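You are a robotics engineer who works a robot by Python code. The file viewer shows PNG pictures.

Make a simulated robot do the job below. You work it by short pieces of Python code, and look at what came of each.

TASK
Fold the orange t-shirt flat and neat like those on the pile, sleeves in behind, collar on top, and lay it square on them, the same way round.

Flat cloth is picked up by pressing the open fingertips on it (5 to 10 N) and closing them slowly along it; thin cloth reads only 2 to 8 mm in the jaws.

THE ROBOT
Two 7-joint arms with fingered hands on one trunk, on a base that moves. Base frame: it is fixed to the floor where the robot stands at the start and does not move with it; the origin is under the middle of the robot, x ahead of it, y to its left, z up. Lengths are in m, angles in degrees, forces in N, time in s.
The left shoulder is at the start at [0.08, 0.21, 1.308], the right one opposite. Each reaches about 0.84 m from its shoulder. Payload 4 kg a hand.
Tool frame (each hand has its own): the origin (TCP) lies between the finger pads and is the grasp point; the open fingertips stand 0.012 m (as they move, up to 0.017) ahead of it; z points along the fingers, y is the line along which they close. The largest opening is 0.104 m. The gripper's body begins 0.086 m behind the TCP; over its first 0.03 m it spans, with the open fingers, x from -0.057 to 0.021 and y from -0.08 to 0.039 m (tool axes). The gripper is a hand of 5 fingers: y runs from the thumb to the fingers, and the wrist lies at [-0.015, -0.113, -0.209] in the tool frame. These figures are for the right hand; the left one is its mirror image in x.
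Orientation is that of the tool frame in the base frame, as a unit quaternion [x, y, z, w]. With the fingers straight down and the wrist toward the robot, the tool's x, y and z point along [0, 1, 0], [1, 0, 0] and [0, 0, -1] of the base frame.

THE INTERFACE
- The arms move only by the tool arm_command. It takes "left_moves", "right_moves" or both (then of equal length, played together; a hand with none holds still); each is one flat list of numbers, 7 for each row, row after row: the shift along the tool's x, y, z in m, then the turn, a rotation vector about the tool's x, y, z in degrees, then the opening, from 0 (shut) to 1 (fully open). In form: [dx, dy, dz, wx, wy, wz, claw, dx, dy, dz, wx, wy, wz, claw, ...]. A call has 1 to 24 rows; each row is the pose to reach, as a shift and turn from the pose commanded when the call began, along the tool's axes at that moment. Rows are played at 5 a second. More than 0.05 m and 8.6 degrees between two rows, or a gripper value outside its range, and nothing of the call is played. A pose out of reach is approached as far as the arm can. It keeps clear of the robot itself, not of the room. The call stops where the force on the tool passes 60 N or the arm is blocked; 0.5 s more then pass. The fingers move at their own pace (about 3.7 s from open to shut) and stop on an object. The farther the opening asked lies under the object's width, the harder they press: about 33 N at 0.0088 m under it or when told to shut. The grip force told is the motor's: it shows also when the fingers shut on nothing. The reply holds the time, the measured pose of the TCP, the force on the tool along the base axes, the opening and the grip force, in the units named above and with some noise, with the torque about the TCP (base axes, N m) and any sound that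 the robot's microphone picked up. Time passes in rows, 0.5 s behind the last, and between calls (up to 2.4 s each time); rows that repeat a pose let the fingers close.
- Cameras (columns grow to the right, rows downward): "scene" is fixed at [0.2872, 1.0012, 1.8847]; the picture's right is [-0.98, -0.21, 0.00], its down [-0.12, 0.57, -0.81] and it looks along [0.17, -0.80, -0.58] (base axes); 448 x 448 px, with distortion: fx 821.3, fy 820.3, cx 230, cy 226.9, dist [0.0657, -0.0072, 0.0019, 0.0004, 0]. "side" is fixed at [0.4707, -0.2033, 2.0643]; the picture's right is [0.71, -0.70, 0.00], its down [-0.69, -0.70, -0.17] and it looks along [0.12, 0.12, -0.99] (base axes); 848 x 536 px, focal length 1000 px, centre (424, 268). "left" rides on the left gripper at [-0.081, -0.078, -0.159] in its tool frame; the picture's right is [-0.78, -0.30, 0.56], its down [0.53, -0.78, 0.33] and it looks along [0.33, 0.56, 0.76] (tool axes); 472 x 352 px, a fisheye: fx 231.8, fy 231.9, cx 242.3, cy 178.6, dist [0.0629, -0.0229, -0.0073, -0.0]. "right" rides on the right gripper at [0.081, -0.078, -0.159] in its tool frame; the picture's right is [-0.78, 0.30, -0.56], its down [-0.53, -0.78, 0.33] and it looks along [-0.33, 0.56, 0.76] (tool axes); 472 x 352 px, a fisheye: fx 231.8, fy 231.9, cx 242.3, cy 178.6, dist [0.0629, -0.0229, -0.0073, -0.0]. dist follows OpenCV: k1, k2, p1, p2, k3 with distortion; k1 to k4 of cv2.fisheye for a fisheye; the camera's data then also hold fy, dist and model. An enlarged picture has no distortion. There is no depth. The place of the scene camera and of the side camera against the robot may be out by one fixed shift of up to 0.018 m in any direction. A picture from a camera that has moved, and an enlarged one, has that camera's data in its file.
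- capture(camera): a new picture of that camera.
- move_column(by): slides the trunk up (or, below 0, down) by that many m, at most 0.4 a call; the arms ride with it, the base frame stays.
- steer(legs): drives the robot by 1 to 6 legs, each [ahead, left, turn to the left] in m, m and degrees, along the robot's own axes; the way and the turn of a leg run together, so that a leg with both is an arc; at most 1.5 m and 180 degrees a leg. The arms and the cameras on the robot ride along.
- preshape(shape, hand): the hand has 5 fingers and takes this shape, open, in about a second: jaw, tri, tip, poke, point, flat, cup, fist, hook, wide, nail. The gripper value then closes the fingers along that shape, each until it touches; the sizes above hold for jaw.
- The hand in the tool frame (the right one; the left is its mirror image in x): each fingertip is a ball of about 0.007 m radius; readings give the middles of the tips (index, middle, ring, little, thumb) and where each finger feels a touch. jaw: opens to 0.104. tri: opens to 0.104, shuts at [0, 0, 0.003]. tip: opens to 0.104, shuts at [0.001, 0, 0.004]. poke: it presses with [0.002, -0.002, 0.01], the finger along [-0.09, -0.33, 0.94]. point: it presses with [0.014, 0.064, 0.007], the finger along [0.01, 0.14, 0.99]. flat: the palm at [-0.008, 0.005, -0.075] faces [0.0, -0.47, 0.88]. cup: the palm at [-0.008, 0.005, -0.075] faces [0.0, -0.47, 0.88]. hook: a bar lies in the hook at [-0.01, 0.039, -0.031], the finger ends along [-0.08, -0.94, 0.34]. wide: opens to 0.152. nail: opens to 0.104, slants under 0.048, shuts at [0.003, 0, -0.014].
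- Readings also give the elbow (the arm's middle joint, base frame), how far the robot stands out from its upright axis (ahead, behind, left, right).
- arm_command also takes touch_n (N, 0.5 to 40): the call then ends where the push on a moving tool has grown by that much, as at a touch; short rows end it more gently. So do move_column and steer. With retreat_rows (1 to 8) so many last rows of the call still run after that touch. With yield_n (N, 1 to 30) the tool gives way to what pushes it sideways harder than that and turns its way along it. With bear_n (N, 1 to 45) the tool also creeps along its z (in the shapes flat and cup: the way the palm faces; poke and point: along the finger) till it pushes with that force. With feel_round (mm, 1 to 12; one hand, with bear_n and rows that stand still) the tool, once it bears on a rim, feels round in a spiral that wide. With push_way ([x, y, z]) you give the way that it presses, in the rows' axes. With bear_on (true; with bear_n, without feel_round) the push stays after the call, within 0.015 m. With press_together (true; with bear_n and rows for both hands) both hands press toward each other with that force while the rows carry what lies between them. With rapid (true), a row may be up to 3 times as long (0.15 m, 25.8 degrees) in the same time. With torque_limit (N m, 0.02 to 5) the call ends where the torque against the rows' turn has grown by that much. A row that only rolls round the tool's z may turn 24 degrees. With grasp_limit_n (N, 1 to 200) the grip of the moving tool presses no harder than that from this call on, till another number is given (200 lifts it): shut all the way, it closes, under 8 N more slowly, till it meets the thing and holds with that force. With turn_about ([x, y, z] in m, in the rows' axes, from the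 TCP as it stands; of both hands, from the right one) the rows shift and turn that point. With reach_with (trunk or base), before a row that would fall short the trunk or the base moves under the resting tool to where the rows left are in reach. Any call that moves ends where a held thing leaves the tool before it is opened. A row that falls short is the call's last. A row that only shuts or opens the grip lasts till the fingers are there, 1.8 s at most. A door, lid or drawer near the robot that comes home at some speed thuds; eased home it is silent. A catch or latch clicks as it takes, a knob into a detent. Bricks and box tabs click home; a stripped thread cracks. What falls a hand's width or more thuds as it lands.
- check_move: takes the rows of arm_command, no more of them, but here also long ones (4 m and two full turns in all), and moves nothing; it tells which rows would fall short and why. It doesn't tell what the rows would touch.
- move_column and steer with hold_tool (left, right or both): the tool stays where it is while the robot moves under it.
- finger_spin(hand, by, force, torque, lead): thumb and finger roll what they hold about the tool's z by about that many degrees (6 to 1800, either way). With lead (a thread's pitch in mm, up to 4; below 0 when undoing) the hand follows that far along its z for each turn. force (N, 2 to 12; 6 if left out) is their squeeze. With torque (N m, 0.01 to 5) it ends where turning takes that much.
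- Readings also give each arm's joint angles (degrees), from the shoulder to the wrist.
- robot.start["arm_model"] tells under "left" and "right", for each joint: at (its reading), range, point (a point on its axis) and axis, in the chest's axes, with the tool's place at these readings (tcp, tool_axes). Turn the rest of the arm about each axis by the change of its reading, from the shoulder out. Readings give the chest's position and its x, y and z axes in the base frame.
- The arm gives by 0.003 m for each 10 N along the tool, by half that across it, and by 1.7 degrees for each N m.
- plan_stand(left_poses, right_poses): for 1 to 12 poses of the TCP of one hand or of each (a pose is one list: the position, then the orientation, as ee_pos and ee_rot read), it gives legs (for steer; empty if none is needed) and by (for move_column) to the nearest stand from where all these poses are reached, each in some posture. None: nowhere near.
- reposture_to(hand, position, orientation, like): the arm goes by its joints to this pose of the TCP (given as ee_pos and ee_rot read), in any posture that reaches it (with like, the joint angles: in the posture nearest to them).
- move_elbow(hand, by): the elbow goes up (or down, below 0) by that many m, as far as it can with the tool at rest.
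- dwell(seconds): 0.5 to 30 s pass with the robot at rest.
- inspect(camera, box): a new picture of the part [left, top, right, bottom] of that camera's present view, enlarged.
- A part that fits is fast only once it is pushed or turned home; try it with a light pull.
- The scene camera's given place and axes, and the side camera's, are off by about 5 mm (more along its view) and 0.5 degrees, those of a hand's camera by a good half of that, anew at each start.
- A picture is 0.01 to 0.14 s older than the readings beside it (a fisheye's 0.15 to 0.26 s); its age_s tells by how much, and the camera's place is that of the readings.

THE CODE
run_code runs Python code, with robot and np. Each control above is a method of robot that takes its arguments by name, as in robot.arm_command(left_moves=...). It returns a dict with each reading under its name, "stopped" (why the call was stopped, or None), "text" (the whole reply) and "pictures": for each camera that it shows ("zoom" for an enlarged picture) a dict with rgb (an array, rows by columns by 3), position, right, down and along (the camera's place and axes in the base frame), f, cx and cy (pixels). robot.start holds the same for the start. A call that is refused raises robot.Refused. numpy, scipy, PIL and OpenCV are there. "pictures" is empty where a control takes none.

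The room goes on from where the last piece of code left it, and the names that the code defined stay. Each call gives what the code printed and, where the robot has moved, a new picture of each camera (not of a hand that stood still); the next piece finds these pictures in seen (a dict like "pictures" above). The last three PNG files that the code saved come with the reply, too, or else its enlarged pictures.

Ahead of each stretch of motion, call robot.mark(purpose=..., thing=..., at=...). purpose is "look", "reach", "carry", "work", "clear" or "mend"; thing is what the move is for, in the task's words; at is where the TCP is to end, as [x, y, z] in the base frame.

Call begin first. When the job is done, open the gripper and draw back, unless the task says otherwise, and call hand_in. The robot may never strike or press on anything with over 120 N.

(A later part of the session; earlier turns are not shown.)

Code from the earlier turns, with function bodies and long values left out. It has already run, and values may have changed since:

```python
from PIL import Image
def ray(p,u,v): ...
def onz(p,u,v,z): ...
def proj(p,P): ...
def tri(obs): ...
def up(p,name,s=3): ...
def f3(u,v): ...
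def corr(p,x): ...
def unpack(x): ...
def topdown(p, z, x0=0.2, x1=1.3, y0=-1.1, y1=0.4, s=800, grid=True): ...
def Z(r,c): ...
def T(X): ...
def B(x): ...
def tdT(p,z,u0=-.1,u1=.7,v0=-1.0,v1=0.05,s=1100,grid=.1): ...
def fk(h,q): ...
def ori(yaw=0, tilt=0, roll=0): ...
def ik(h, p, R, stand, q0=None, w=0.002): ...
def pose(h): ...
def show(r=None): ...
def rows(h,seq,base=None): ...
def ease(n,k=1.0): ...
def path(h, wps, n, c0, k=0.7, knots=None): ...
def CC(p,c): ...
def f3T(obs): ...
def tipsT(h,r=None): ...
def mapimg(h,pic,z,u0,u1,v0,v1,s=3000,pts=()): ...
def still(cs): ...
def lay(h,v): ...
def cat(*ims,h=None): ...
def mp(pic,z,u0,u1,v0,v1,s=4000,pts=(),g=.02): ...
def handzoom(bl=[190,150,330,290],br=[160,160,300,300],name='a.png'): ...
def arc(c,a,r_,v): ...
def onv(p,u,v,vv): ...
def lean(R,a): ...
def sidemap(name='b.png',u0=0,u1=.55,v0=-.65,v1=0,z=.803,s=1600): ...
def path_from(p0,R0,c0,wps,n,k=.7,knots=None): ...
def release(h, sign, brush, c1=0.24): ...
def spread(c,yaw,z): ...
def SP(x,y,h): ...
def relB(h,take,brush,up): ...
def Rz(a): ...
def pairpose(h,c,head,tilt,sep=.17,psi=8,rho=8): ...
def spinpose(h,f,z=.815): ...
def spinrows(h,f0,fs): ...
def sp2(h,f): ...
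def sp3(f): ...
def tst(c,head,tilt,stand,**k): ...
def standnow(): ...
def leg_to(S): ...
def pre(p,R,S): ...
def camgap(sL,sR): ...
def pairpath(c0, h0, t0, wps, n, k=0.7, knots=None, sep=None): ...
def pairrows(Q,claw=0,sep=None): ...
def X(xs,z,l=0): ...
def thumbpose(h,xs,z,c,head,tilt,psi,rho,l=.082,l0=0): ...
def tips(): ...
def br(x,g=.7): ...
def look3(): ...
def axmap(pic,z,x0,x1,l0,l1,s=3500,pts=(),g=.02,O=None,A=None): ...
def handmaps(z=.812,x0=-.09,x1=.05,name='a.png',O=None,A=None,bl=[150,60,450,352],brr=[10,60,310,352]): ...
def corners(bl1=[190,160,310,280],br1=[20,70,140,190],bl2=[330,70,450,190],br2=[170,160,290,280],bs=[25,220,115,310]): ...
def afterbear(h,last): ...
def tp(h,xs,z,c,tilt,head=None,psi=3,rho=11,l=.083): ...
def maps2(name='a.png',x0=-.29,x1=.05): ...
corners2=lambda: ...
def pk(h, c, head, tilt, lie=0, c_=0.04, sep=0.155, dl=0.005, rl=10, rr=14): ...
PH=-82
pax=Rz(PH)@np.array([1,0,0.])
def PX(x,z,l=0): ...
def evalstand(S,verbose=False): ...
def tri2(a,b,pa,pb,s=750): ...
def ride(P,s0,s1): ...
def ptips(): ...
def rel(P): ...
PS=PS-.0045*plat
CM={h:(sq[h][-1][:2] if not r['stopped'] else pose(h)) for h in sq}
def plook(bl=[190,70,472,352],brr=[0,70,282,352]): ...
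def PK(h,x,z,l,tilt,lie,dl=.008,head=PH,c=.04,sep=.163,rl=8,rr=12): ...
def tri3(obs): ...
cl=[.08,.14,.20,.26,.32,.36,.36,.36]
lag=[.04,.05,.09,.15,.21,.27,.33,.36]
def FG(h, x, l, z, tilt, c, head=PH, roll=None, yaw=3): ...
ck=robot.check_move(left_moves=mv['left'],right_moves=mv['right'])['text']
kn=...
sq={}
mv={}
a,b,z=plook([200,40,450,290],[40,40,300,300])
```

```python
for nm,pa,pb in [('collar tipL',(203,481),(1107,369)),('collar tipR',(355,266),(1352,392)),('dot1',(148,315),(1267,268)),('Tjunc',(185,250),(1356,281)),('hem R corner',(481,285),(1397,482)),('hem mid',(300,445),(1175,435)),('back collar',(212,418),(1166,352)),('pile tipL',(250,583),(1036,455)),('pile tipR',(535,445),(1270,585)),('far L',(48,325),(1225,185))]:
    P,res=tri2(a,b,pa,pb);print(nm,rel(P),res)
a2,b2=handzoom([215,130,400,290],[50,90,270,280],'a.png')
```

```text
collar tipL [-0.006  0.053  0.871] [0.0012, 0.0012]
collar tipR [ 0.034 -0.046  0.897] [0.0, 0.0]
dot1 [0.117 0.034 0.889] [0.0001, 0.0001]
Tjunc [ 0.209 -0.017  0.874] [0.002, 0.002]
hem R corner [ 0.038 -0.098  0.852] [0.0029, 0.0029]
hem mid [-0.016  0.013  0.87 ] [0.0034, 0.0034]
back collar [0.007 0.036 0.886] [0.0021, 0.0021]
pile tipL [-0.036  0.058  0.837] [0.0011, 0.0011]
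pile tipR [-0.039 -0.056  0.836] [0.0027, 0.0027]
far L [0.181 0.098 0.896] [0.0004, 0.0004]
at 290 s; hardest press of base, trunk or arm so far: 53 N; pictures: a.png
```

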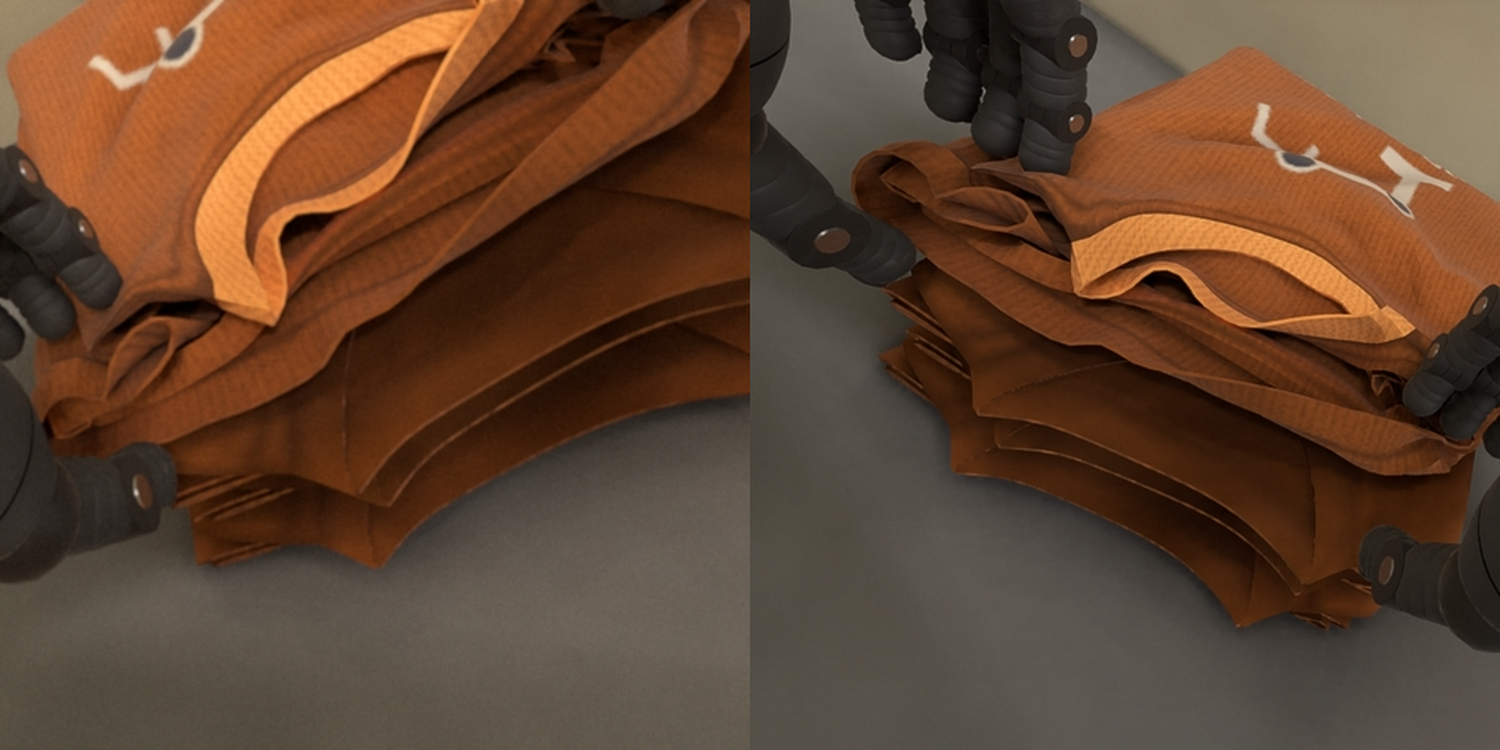

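```python
kn={'left':[(.003,.103,.886,18),(-.025,.103,.882,17),(-.048,.104,.885,17),(-.058,.106,.905,17)],
    'right':[(-.006,-.075,.884,18),(-.032,-.076,.880,17),(-.054,-.076,.884,17),(-.064,-.078,.905,17)]}
sq={};mv={}
for h in CM:
    tg=[FG(h,x,l,z,t,.36)+(.36,) for x,l,z,t in kn[h]]
    sq[h]=path_from(CM[h][0],CM[h][1],.36,tg,11)
    mv[h]=rows(h,sq[h],base=CM[h])
print(min(camgap(sq['left'],sq['right'])))
ck=robot.check_move(left_moves=mv['left'],right_moves=mv['right'])['text'];print(ck[:200])
if ck.startswith('every') and min(camgap(sq['left'],sq['right']))>.06:
    robot.mark(purpose='work',thing='orange t-shirt',at=list(map(float,B(sq['right'][-1][0]))))
    r=show(robot.arm_command(left_moves=mv['left'],right_moves=mv['right']))
    for h in sq: CM[h]=(sq[h][-1][0],sq[h][-1][1])
    ptips()
    a,b,z=plook([200,60,400,260],[90,50,290,250])
```

```text
0.065
every row is in reach
left fingertips at the last pose, as now bent (base frame): [[0.699, -0.465, 0.902], [0.715, -0.469, 0.9], [0.731, -0.473, 0.901], [0.749, -0.474, 0.912], [0.715, -0.416, 0.886]]
t 292.6 stopped None base [-0.17  -0.374] -53.8 chest z 1.3099
left [ 0.3107 -0.5778  0.8973] y [ 0.09 -0.95  0.29] z [-0.1  -0.3  -0.95] F [-1.3 -3.4 -4.6] w 0.0362 grip 0.1 q [-0.8, 6.5, 41.0, 91.2, 49.0, -84.2, -69.8] elb [ 0.05 -0.34  1.01]
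right [ 0.1461 -0.5947  0.899 ] y [ 0.19 -0.94  0.3 ] z [ 0.24 -0.25 -0.94] F [-0.6  1.4 -2.2] w 0.0376 grip 0.1 q [-34.0, 27.1, -58.9, 75.8, -31.6, -102.1, 110.5] elb [-0.18 -0.62  1.04]
left x [-0.059 -0.057 -0.056 -0.057 -0.109] lat [0.089 0.106 0.123 0.14  0.097] z [0.9019 0.9001 0.901  0.9117 0.8865]
right x [-0.066 -0.064 -0.063 -0.062 -0.115] lat [-0.06  -0.077 -0.094 -0.112 -0.069] z [0.9038 0.9009 0.9012 0.9106 0.8881]
at 293 s; hardest press of base, trunk or arm so far: 53 N; pictures: scene, right, left, side, b.png, c.png
```

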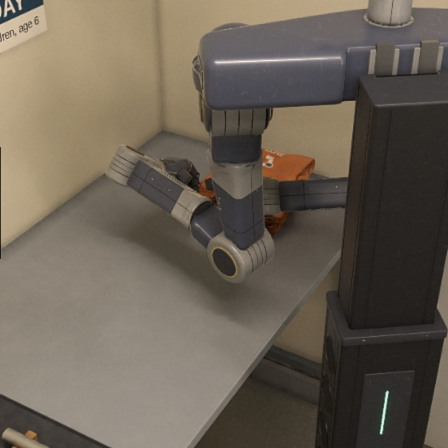

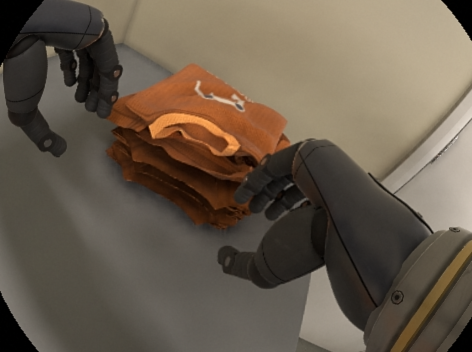

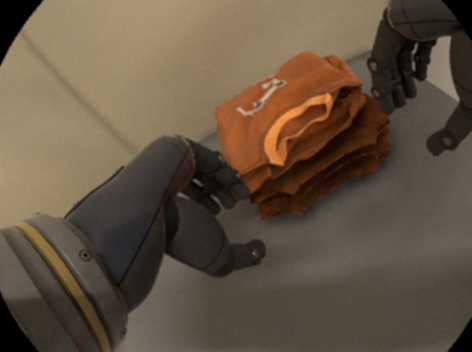

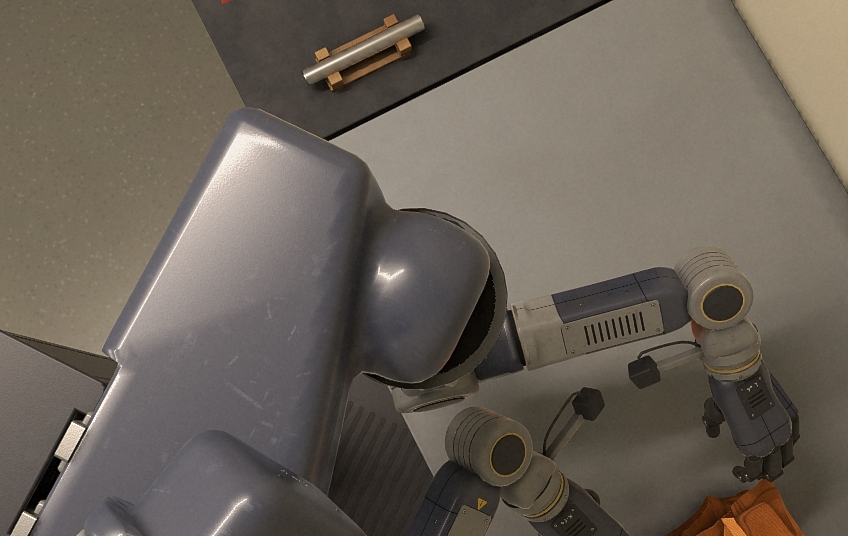

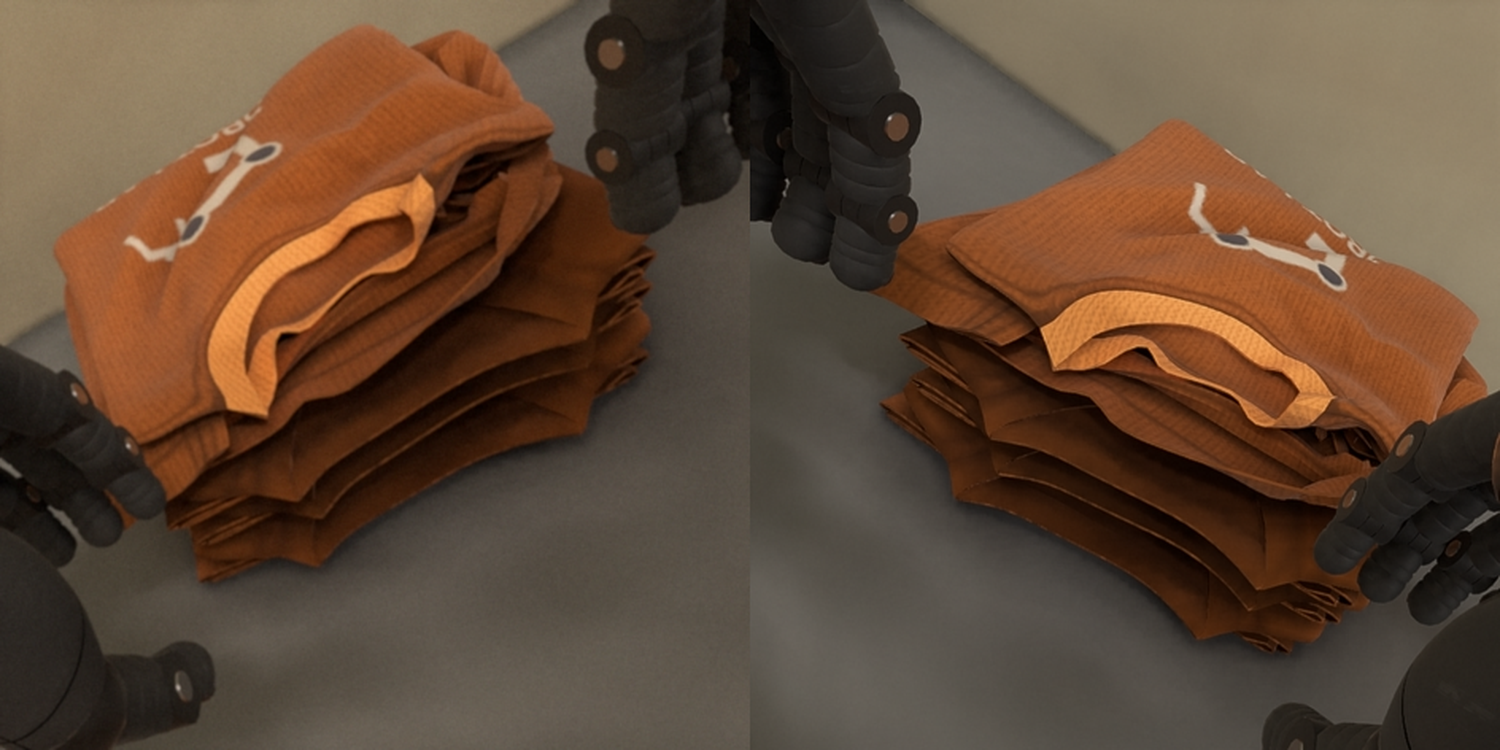

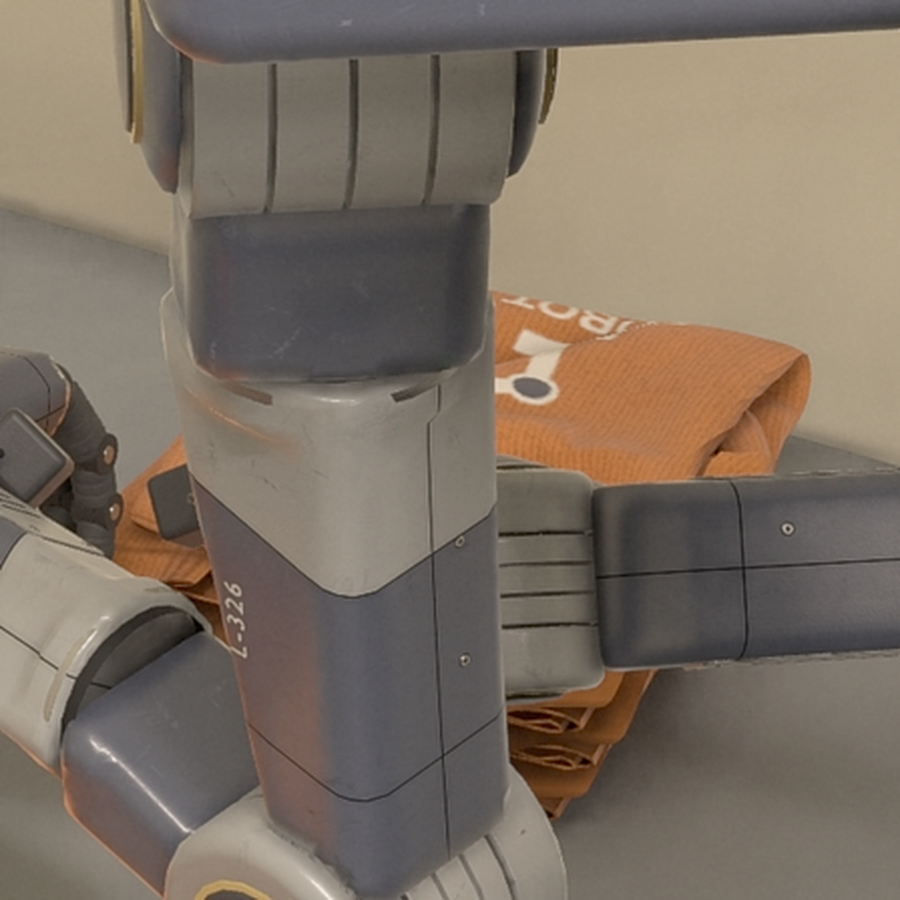

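```python
for nm,pa,pb in [('collar tipL',(266,416),(1055,369)),('collar tipR',(424,177),(1334,397)),('dot1',(193,226),(1232,240)),('dot2',(261,152),(1330,276)),('gripper tip',(128,240),(1200,186)),('shoulder L',(135,445),(948,246)),('shoulder R',(553,128),(1392,458)),('hem L corner',(125,527),(868,290)),('sleeve L',(228,447),(1000,345)),('pile tipL',(300,501),(988,436)),('pile tipR',(586,338),(1258,589)),('far L',(55,243),(1175,120)),('far R top',(365,25),(1477,315)),('bottom pile tipL',(318,566),(955,499)),('bottom pile tipR',(585,433),(1197,639))]:
    P,res=tri2(a,b,pa,pb);print(nm,rel(P),res)
sd=robot.inspect(camera='side',box=[640,440,848,536])['pictures']['zoom']
Image.fromarray(br(sd['rgb'])).resize((1248,576),Image.LANCZOS).save('c.png')
A1=axmap(a,.875,-.08,.26,-.16,.16,2300,O=PS,A=pax);A2=axmap(b,.875,-.08,.26,-.16,.16,2300,O=PS,A=pax)
Image.fromarray(br(np.hstack([A1,A2]))).save('a.png')
Image.fromarray(br(axmap(CC(sd,'side'),.865,-.08,.12,-.06,.16,3500,O=PS,A=pax))).save('b.png')
```

```text
collar tipL [-0.018  0.049  0.868] [0.0007, 0.0007]
collar tipR [ 0.027 -0.044  0.89 ] [0.0004, 0.0004]
dot1 [0.107 0.033 0.888] [0.0, 0.0]
dot2 [ 0.14  -0.015  0.885] [0.0, 0.0]
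gripper tip [0.136 0.064 0.889] [0.0007, 0.0007]
shoulder L [-0.021  0.092  0.892] [0.0005, 0.0005]
shoulder R [-0.008 -0.071  0.902] [0.0009, 0.0009]
hem L corner [-0.022  0.116  0.861] [0.0009, 0.0009]
sleeve L [-0.027  0.066  0.873] [0.0006, 0.0006]
pile tipL [-0.044  0.054  0.85 ] [0.0007, 0.0007]
pile tipR [-0.035 -0.055  0.839] [0.0013, 0.0013]
far L [0.19  0.103 0.891] [0.001, 0.001]
far R top [ 0.202 -0.103  0.887] [0.0017, 0.0017]
bottom pile tipL [-0.039  0.063  0.805] [0.0016, 0.0016]
bottom pile tipR [-0.04  -0.045  0.799] [0.0013, 0.0013]
at 293 s; hardest press of base, trunk or arm so far: 53 N; pictures: c.png, a.png, b.png
```

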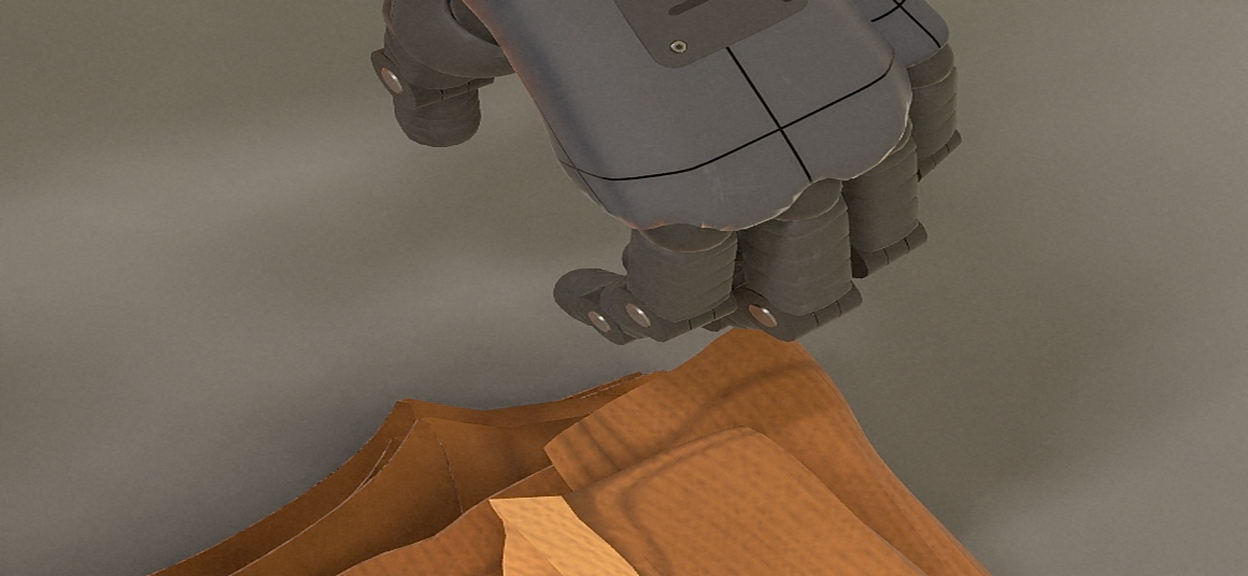

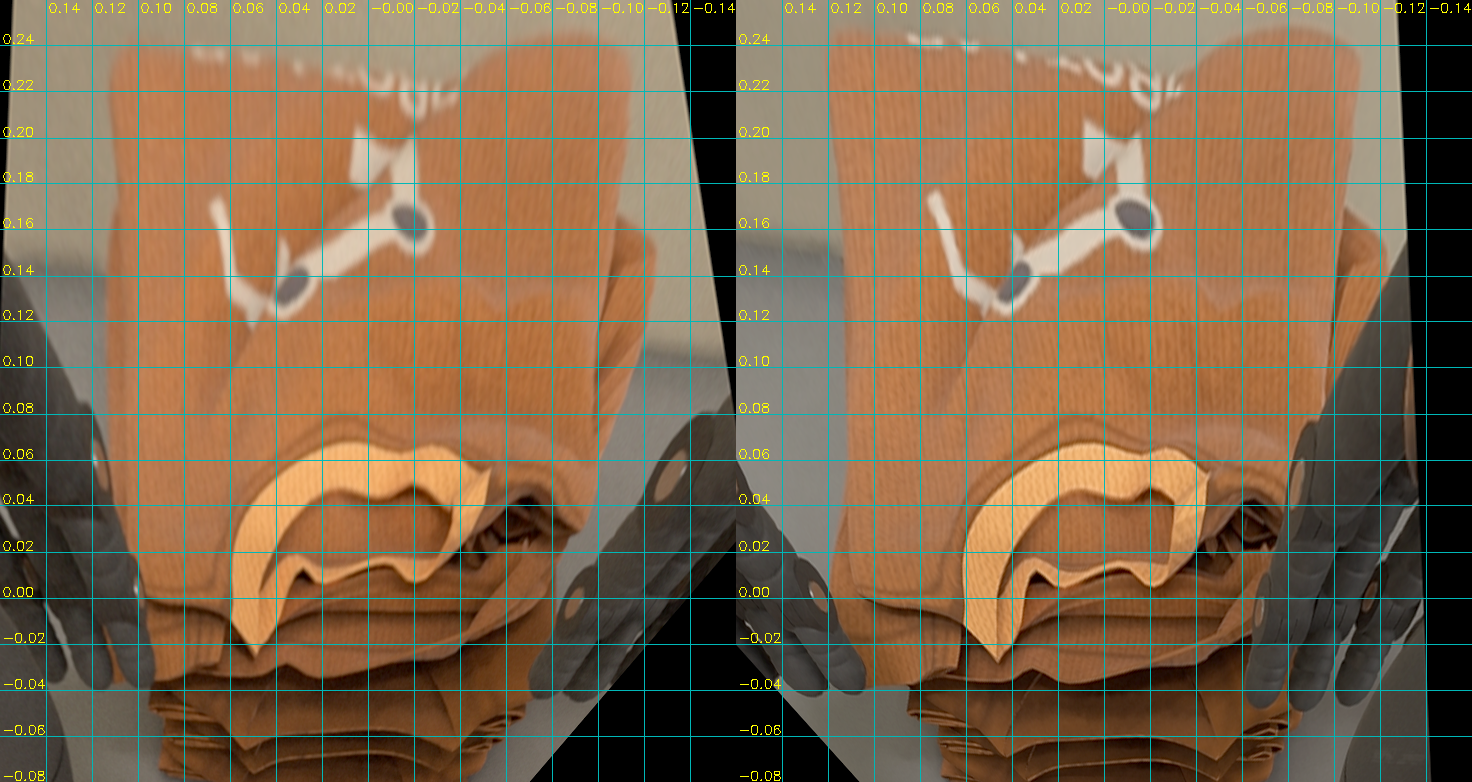

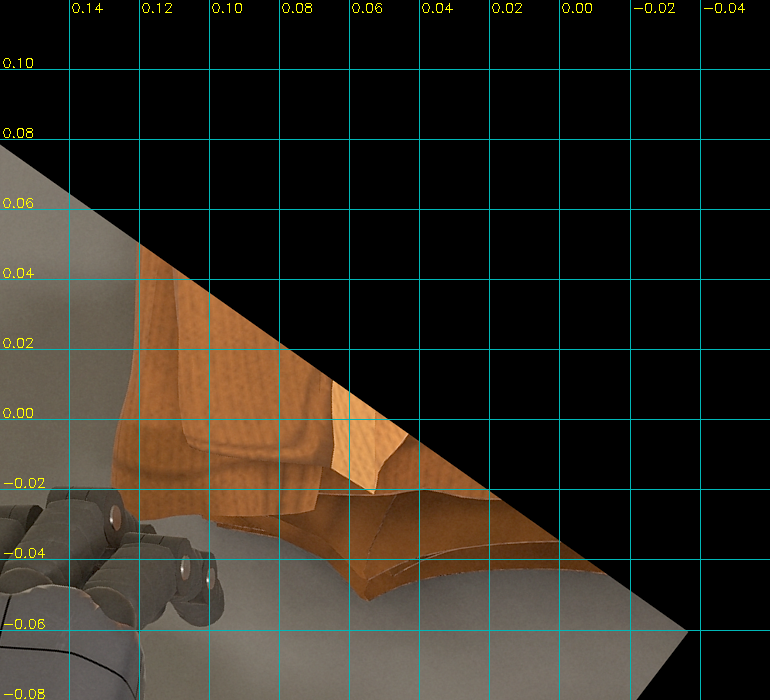

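```python
a2,b2=handzoom([295,55,385,145],[195,115,275,195],'a.png')
```

```text
at 293 s; hardest press of base, trunk or arm so far: 53 N; pictures: a.png
```

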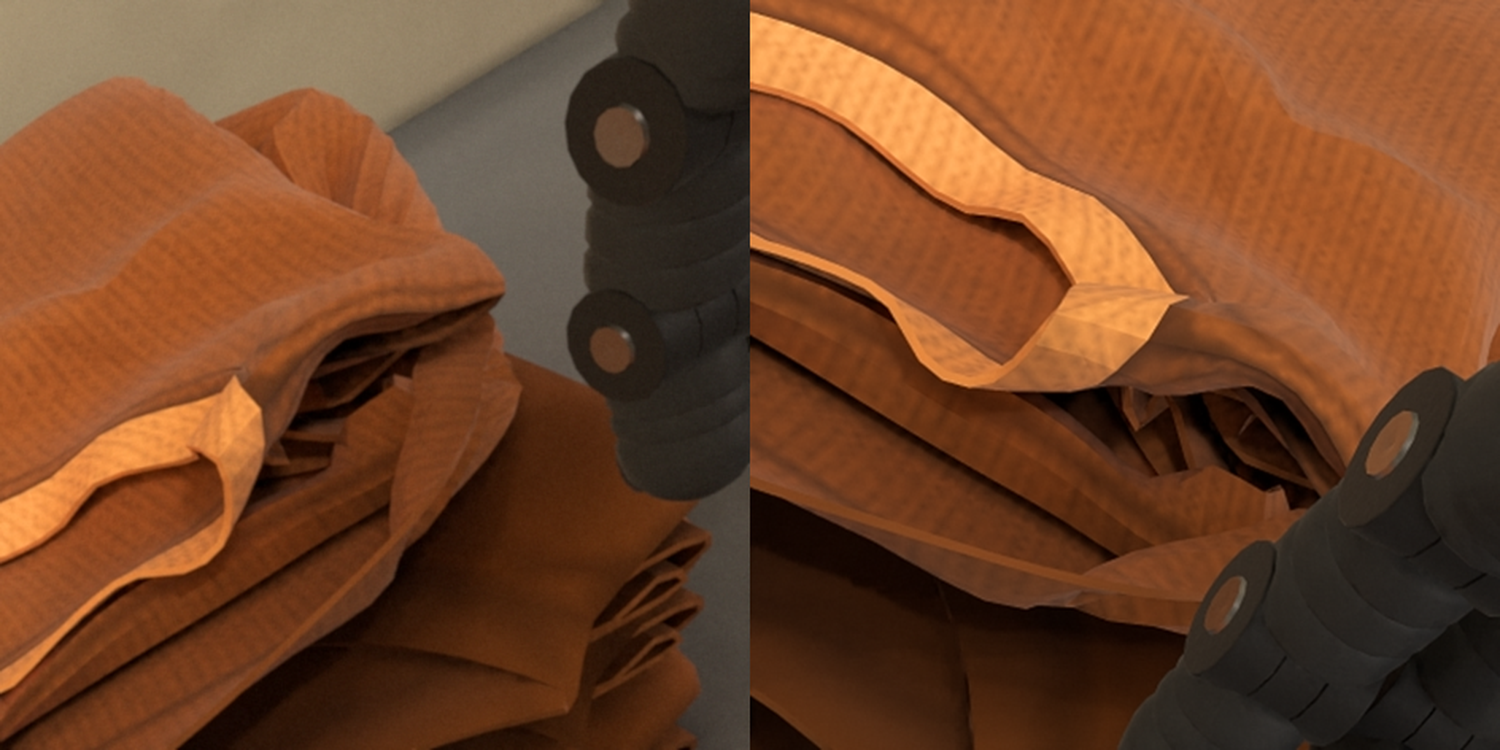

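```python
for nm,pa,pb in [('collar tipR',(237,377),(1188,297)),('collar inner',(197,452),(1073,286)),('collar bend',(180,574),(975,388)),('hem kink',(397,577),(1030,607)),('inner corner',(400,378),(1278,492)),('inner corner2',(348,418),(1160,480)),('arch',(345,335),(1245,385)),('sh corner',(503,290),(1365,470)),('hem crossing',(390,510),(1085,578)),('ridge',(75,295),(1300,120))]:
    P,res=tri2(a2,b2,pa,pb);print(nm,rel(P),res)
def rayline(pic,px,zs):
    return [tuple(float(v) for v in rel(T(onz(pic,px[0]*pic['rgb'].shape[1]/750,px[1]*pic['rgb'].shape[0]/750,zz)))) for zz in zs]
print('sh corner',rayline(a2,(503,290),(.87,.88,.89,.90)))
print('hem bulge',rayline(a2,(520,390),(.85,.86,.87,.88)))
print('hem top',rayline(a2,(490,315),(.86,.87,.88,.89)))
print('far bulge',rayline(a2,(320,90),(.85,.86,.87,.88)))
print(rel(T(np.array(a2['position']))),rel(T(np.array(b2['position']))))
```

```text
collar tipR [ 0.032 -0.045  0.889] [0.0001, 0.0001]
collar inner [ 0.022 -0.031  0.887] [0.0003, 0.0003]
collar bend [ 0.044 -0.026  0.849] [0.0004, 0.0004]
hem kink [-0.004 -0.047  0.857] [0.0006, 0.0006]
inner corner [ 0.028 -0.071  0.872] [0.0003, 0.0003]
inner corner2 [ 0.01  -0.053  0.88 ] [0.0031, 0.0031]
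arch [ 0.01  -0.056  0.896] [0.001, 0.001]
sh corner [-0.006 -0.072  0.901] [0.0021, 0.0021]
hem crossing [-0.    -0.051  0.866] [0.0025, 0.0025]
ridge [ 0.135 -0.052  0.871] [0.0006, 0.0006]
sh corner [(0.037, -0.097, 0.87), (0.022, -0.088, 0.88), (0.007, -0.08, 0.89), (-0.008, -0.071, 0.9)]
hem bulge [(0.035, -0.095, 0.85), (0.021, -0.087, 0.86), (0.008, -0.08, 0.87), (-0.005, -0.072, 0.88)]
hem top [(0.047, -0.099, 0.86), (0.033, -0.091, 0.87), (0.018, -0.083, 0.88), (0.003, -0.075, 0.89)]
far bulge [(0.202, -0.151, 0.85), (0.18, -0.141, 0.86), (0.157, -0.13, 0.87), (0.135, -0.12, 0.88)]
[-0.211  0.044  1.035] [-0.219 -0.026  1.04 ]
at 293 s; hardest press of base, trunk or arm so far: 53 N; pictures: none, as the robot has not moved
```

```python
print([ (j['range']) for j in robot.start['arm_model']['right']['joints']] if 'joints' in robot.start['arm_model']['right'] else robot.start['arm_model']['right'].keys())
def plan1(h,kn,n,c0):
    tg=[FG(h,x,l,z,t,c,**(kw if kw else {}))+(c,) for x,l,z,t,c,kw in kn]
    s_=path_from(CM[h][0],CM[h][1],c0,tg,n)
    o='left' if h=='right' else 'right'
    so=[(CM[o][0],CM[o][1],0)]*n
    g=camgap(s_,so) if h=='left' else camgap(so,s_)
    m=rows(h,s_,base=CM[h])
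    ck=robot.check_move(**{h+'_moves':m})['text']
    print('gap',min(g),ck[:420])
    return s_,m,ck.startswith('every') and min(g)>.06
kn=[(-.04,-.074,.935,14,.25,None),(.03,-.058,.935,8,.12,None),(.075,-.045,.915,4,.1,None),(.066,-.047,.890,4,.1,None),(.045,-.055,.886,4,.1,None),(.022,-.064,.886,4,.1,None)]
s_,m,ok=plan1('right',kn,18,.36)
for p,R,c in s_: print(rel(p+R@np.array([-.011,.007+.052*c,.004])),rel(p+R@np.array([0,-.008-.052*c,.003])),round(c,2))
```

```text
dict_keys(['at', 'range', 'point', 'axis', 'slides', 'tcp', 'tool_axes'])
gap 0.071 every row is in reach
right fingertips at the last pose, as now bent (base frame): [[0.551, -0.536, 0.886], [0.535, -0.535, 0.883], [0.517, -0.533, 0.883], [0.5, -0.532, 0.892], [0.551, -0.483, 0.882]]
[-0.061 -0.078  0.91 ] [-0.112 -0.07   0.899] 0.35
[-0.057 -0.077  0.918] [-0.106 -0.069  0.908] 0.32
[-0.051 -0.076  0.927] [-0.097 -0.068  0.918] 0.3
[-0.044 -0.075  0.934] [-0.086 -0.066  0.927] 0.26
[-0.033 -0.073  0.935] [-0.073 -0.064  0.929] 0.23
[-0.019 -0.07   0.936] [-0.056 -0.061  0.931] 0.21
[-0.003 -0.066  0.936] [-0.037 -0.057  0.933] 0.18
[ 0.015 -0.062  0.935] [-0.016 -0.053  0.934] 0.15
[ 0.031 -0.058  0.935] [ 0.003 -0.049  0.934] 0.12
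[ 0.052 -0.052  0.931] [ 0.025 -0.043  0.931] 0.11
[ 0.07  -0.047  0.922] [ 0.043 -0.037  0.923] 0.11
[ 0.075 -0.045  0.912] [ 0.049 -0.036  0.913] 0.1
[ 0.069 -0.046  0.894] [ 0.043 -0.037  0.895] 0.1
[ 0.059 -0.049  0.888] [ 0.033 -0.04   0.889] 0.1
[ 0.046 -0.055  0.886] [ 0.019 -0.046  0.887] 0.1
[ 0.035 -0.059  0.886] [ 0.009 -0.05   0.887] 0.1
[ 0.027 -0.062  0.886] [ 0.001 -0.053  0.887] 0.1
[ 0.022 -0.064  0.886] [-0.004 -0.055  0.887] 0.1
at 293 s; hardest press of base, trunk or arm so far: 53 N; pictures: scene, side
```

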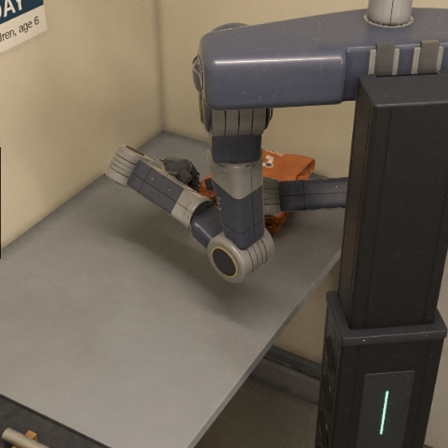

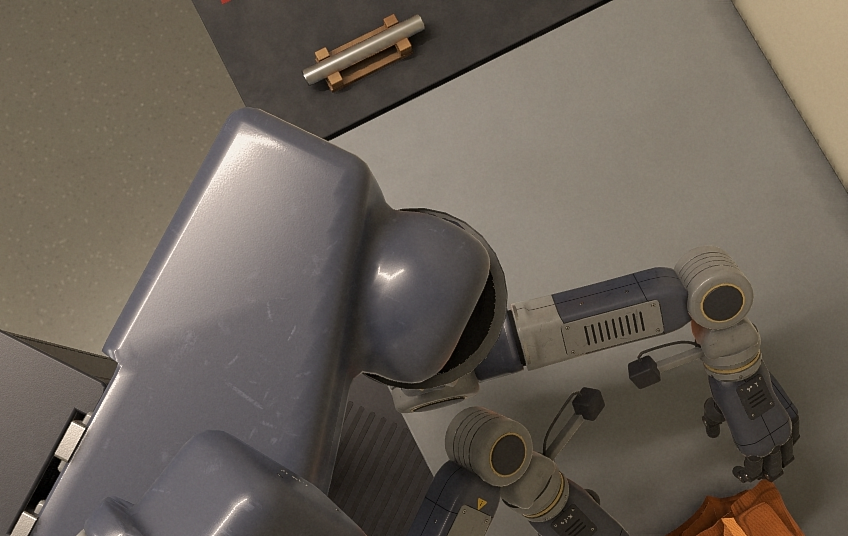

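```python
kn=[(-.04,-.074,.935,14,.25,None),(.035,-.058,.935,8,.12,None),(.083,-.044,.915,4,.1,None),(.074,-.046,.890,4,.1,None),(.05,-.054,.886,4,.1,None),(.022,-.064,.886,4,.1,None)]
s_,m,ok=plan1('right',kn,20,.36)
if ok:
    robot.mark(purpose='work',thing='orange t-shirt',at=list(map(float,B(s_[-1][0]))))
    r=show(robot.arm_command(right_moves=m))
    CM['right']=s_[-1][:2]
    ptips()
    a,b,z=plook([200,30,400,230],[90,90,300,300])
```

```text
gap 0.071 every row is in reach
right fingertips at the last pose, as now bent (base frame): [[0.551, -0.536, 0.886], [0.535, -0.535, 0.883], [0.517, -0.533, 0.883], [0.5, -0.532, 0.892], [0.551, -0.483, 0.882]]
t 297.0 stopped None base [-0.17  -0.374] -53.8 chest z 1.3102
left [ 0.3105 -0.578   0.8976] y [ 0.09 -0.95  0.29] z [-0.1  -0.3  -0.95] F [-1.3 -3.4 -4.6] w 0.0362 grip 0.1 q [-0.8, 6.4, 41.0, 91.2, 49.1, -84.2, -69.8] elb [ 0.05 -0.34  1.01]
right [ 0.1739 -0.6916  0.8873] y [ 0.19 -0.98  0.07] z [ 0.21 -0.03 -0.98] F [ 1.2 -1.1 -1.2] w 0.0115 grip 0.0 q [-18.5, 27.7, -49.9, 76.2, -20.7, -85.2, 95.3] elb [-0.2  -0.65  1.04]
left x [-0.059 -0.057 -0.056 -0.057 -0.109] lat [0.089 0.106 0.122 0.14  0.097] z [0.9022 0.9004 0.9013 0.912  0.8868]
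right x [ 0.021  0.024  0.024  0.028 -0.005] lat [-0.047 -0.063 -0.081 -0.098 -0.055] z [0.8854 0.8828 0.8823 0.892  0.8836]
at 297 s; hardest press of base, trunk or arm so far: 53 N; pictures: scene, right, side, b.png, c.png
```

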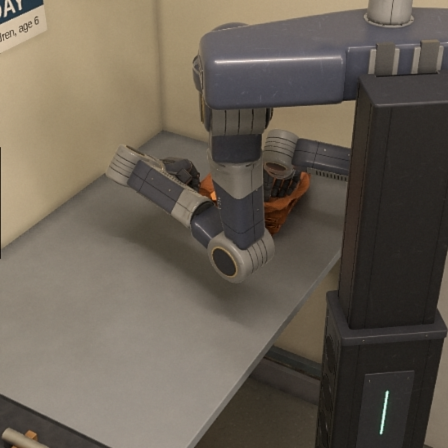

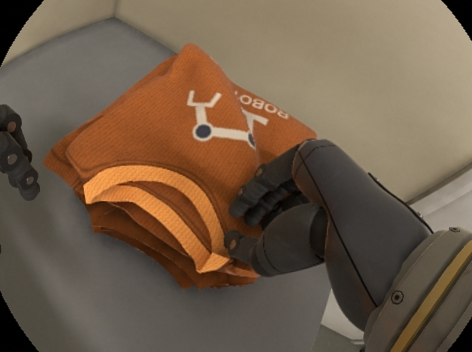

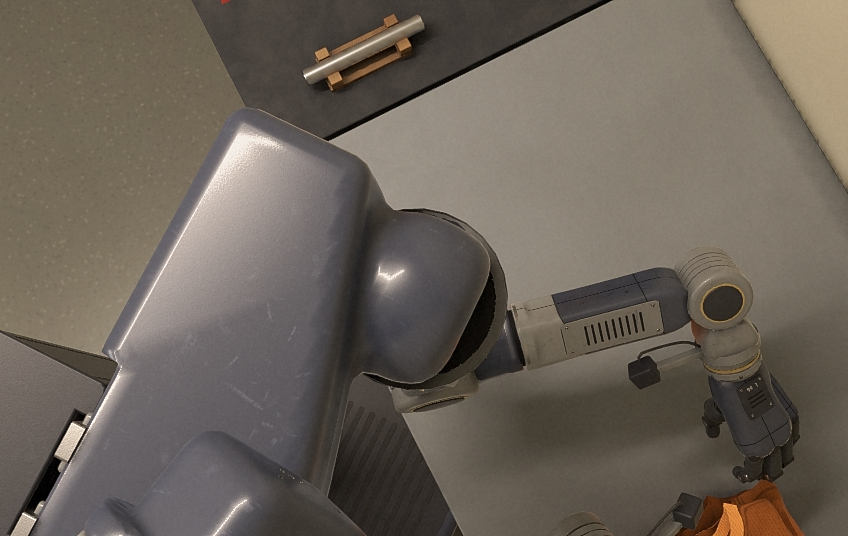

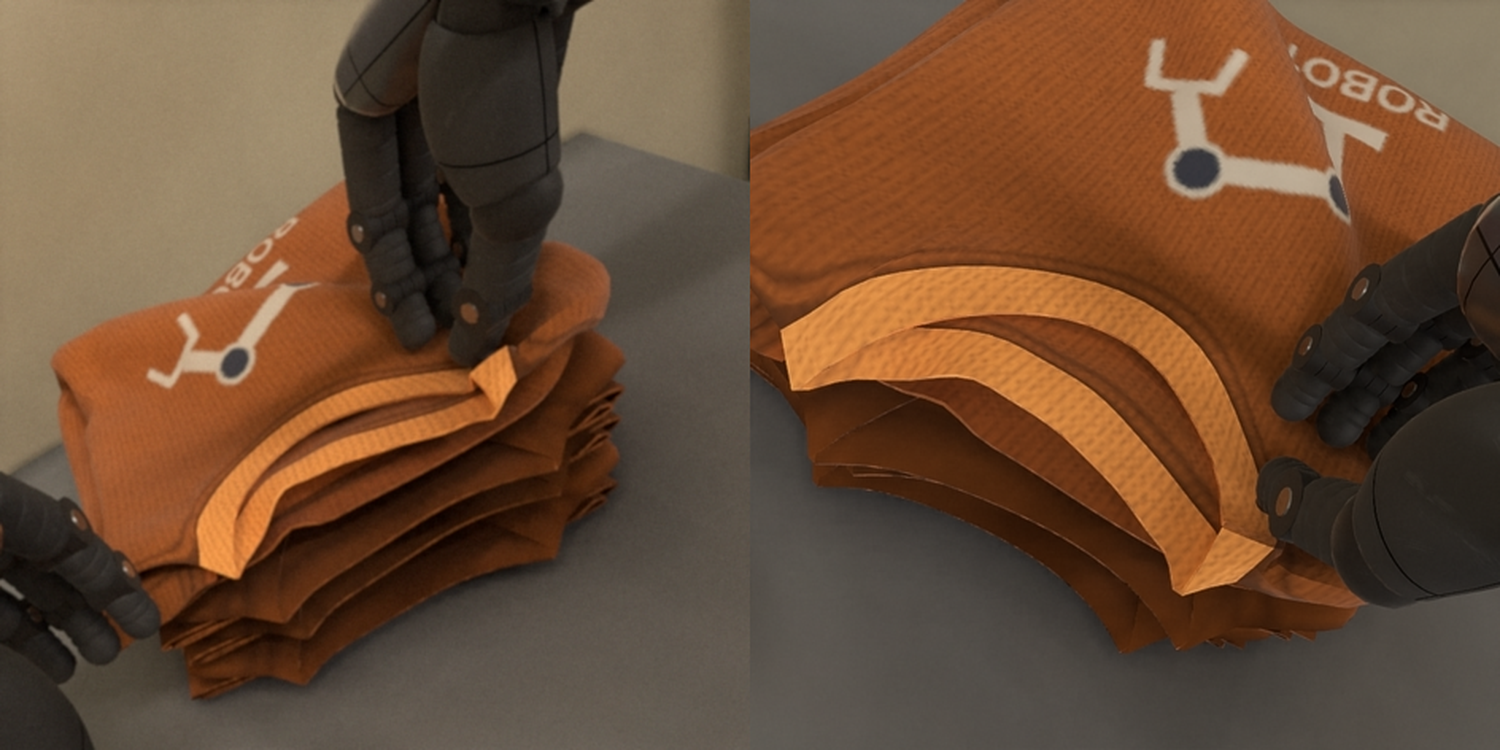

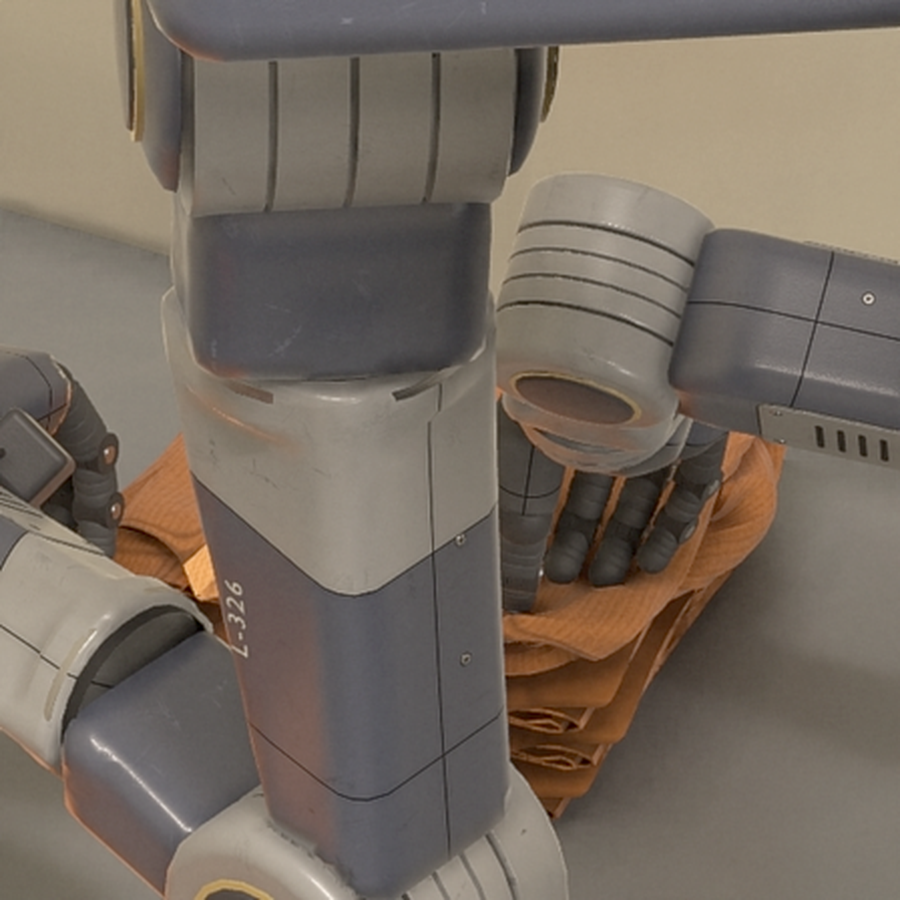

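```python
for nm,pa,pb in [('collar tipL',(238,579),(795,390)),('collar tipR',(511,347),(1274,548)),('collar R bend',(494,418),(1184,595)),('dot1',(236,362),(1196,168)),('grip tip',(150,373),(1158,41)),('T right',(283,262),(1384,140)),('R letter',(294,220),(1443,120)),('pile tipL',(292,622),(808,458)),('pile tipR',(557,470),(1180,648))]:
    P,res=tri2(a,b,pa,pb);print(nm,rel(P),res)
a2,b2=handzoom([190,20,390,220],[30,20,340,330],'a.png')
A1=axmap(a2,.875,-.08,.26,-.16,.16,2300,O=PS,A=pax);A2=axmap(b2,.875,-.08,.26,-.16,.16,2300,O=PS,A=pax)
Image.fromarray(br(np.hstack([A1,A2]))).save('b.png')
```

```text
collar tipL [-0.039  0.06   0.876] [0.0008, 0.0008]
collar tipR [-0.024 -0.056  0.889] [0.0024, 0.0024]
collar R bend [-0.041 -0.039  0.881] [0.0041, 0.0041]
dot1 [0.078 0.014 0.887] [0.0008, 0.0008]
grip tip [0.123 0.052 0.887] [0.0, 0.0]
T right [ 0.155 -0.041  0.882] [0.0016, 0.0016]
R letter [ 0.184 -0.062  0.887] [0.0011, 0.0011]
pile tipL [-0.047  0.053  0.853] [0.0008, 0.0008]
pile tipR [-0.047 -0.05   0.852] [0.003, 0.003]
at 297 s; hardest press of base, trunk or arm so far: 53 N; pictures: a.png, b.png
```

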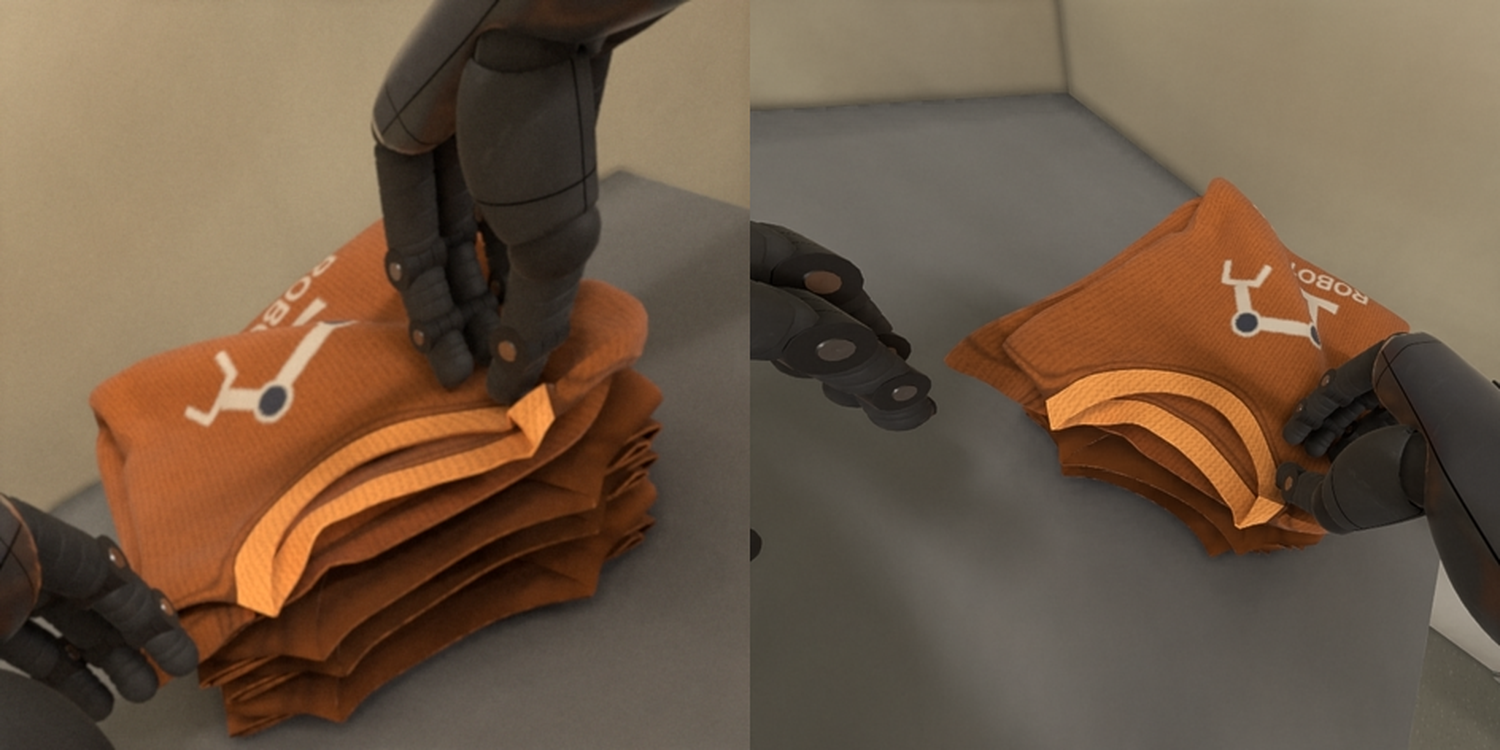

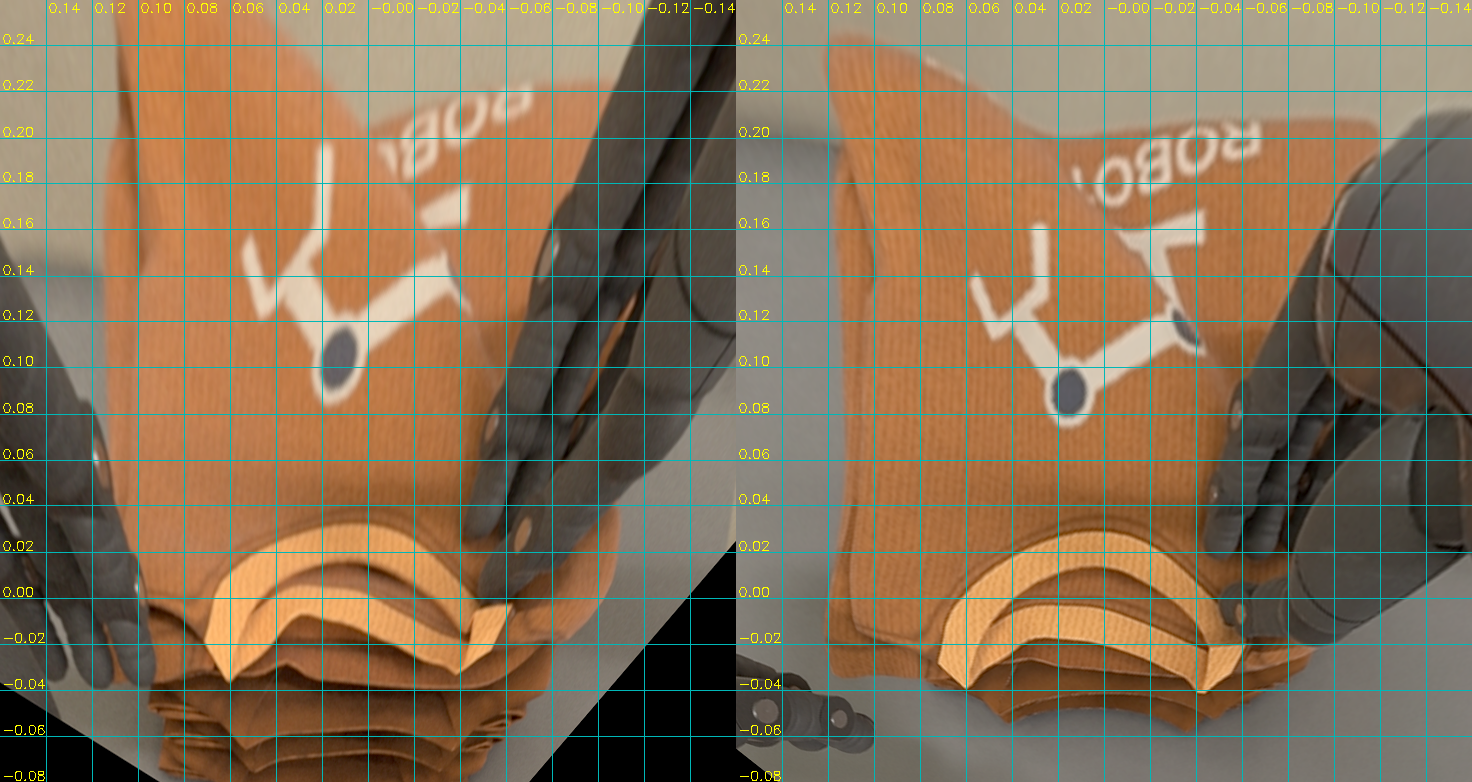

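```python
kn=[(.024,-.064,.896,4,.1,None),(.008,-.066,.901,4,.1,None),(-.012,-.07,.912,5,.1,None),(-.025,-.078,.945,6,.1,None)]
s_,m,ok=plan1('right',kn,10,.1)
if ok:
    robot.mark(purpose='clear',thing='orange t-shirt',at=list(map(float,B(s_[-1][0]))))
    r=show(robot.arm_command(right_moves=m))
    CM['right']=s_[-1][:2]
    ptips()
    a,b,z=plook([200,35,400,235],[70,90,310,330])
```

```text
gap 0.117 every row is in reach
right fingertips at the last pose, as now bent (base frame): [[0.546, -0.473, 0.944], [0.53, -0.473, 0.941], [0.512, -0.471, 0.941], [0.495, -0.471, 0.95], [0.543, -0.448, 0.941]]
t 299.6 stopped None base [-0.17  -0.374] -53.8 chest z 1.3094
left [ 0.3105 -0.578   0.8976] y [ 0.09 -0.95  0.29] z [-0.1  -0.3  -0.95] F [-1.2 -3.6 -4.6] w 0.0362 grip 0.0 q [-0.8, 6.5, 40.9, 91.3, 49.0, -84.3, -69.7] elb [ 0.05 -0.34  1.01]
right [ 0.1542 -0.6465  0.9453] y [ 0.19 -0.98  0.11] z [ 0.22 -0.06 -0.97] F [-0.9  0.8 -1.2] w 0.0115 grip 0.1 q [-22.5, 28.4, -52.2, 87.7, -22.5, -99.7, 95.5] elb [-0.19 -0.65  1.04]
left x [-0.059 -0.057 -0.056 -0.057 -0.109] lat [0.089 0.106 0.122 0.14  0.097] z [0.9022 0.9004 0.9013 0.912  0.8868]
right x [-0.026 -0.023 -0.023 -0.019 -0.052] lat [-0.06  -0.076 -0.094 -0.112 -0.068] z [0.9438 0.9413 0.9401 0.9504 0.9411]
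at 300 s; hardest press of base, trunk or arm so far: 53 N; pictures: scene, right, side, b.png, c.png
```

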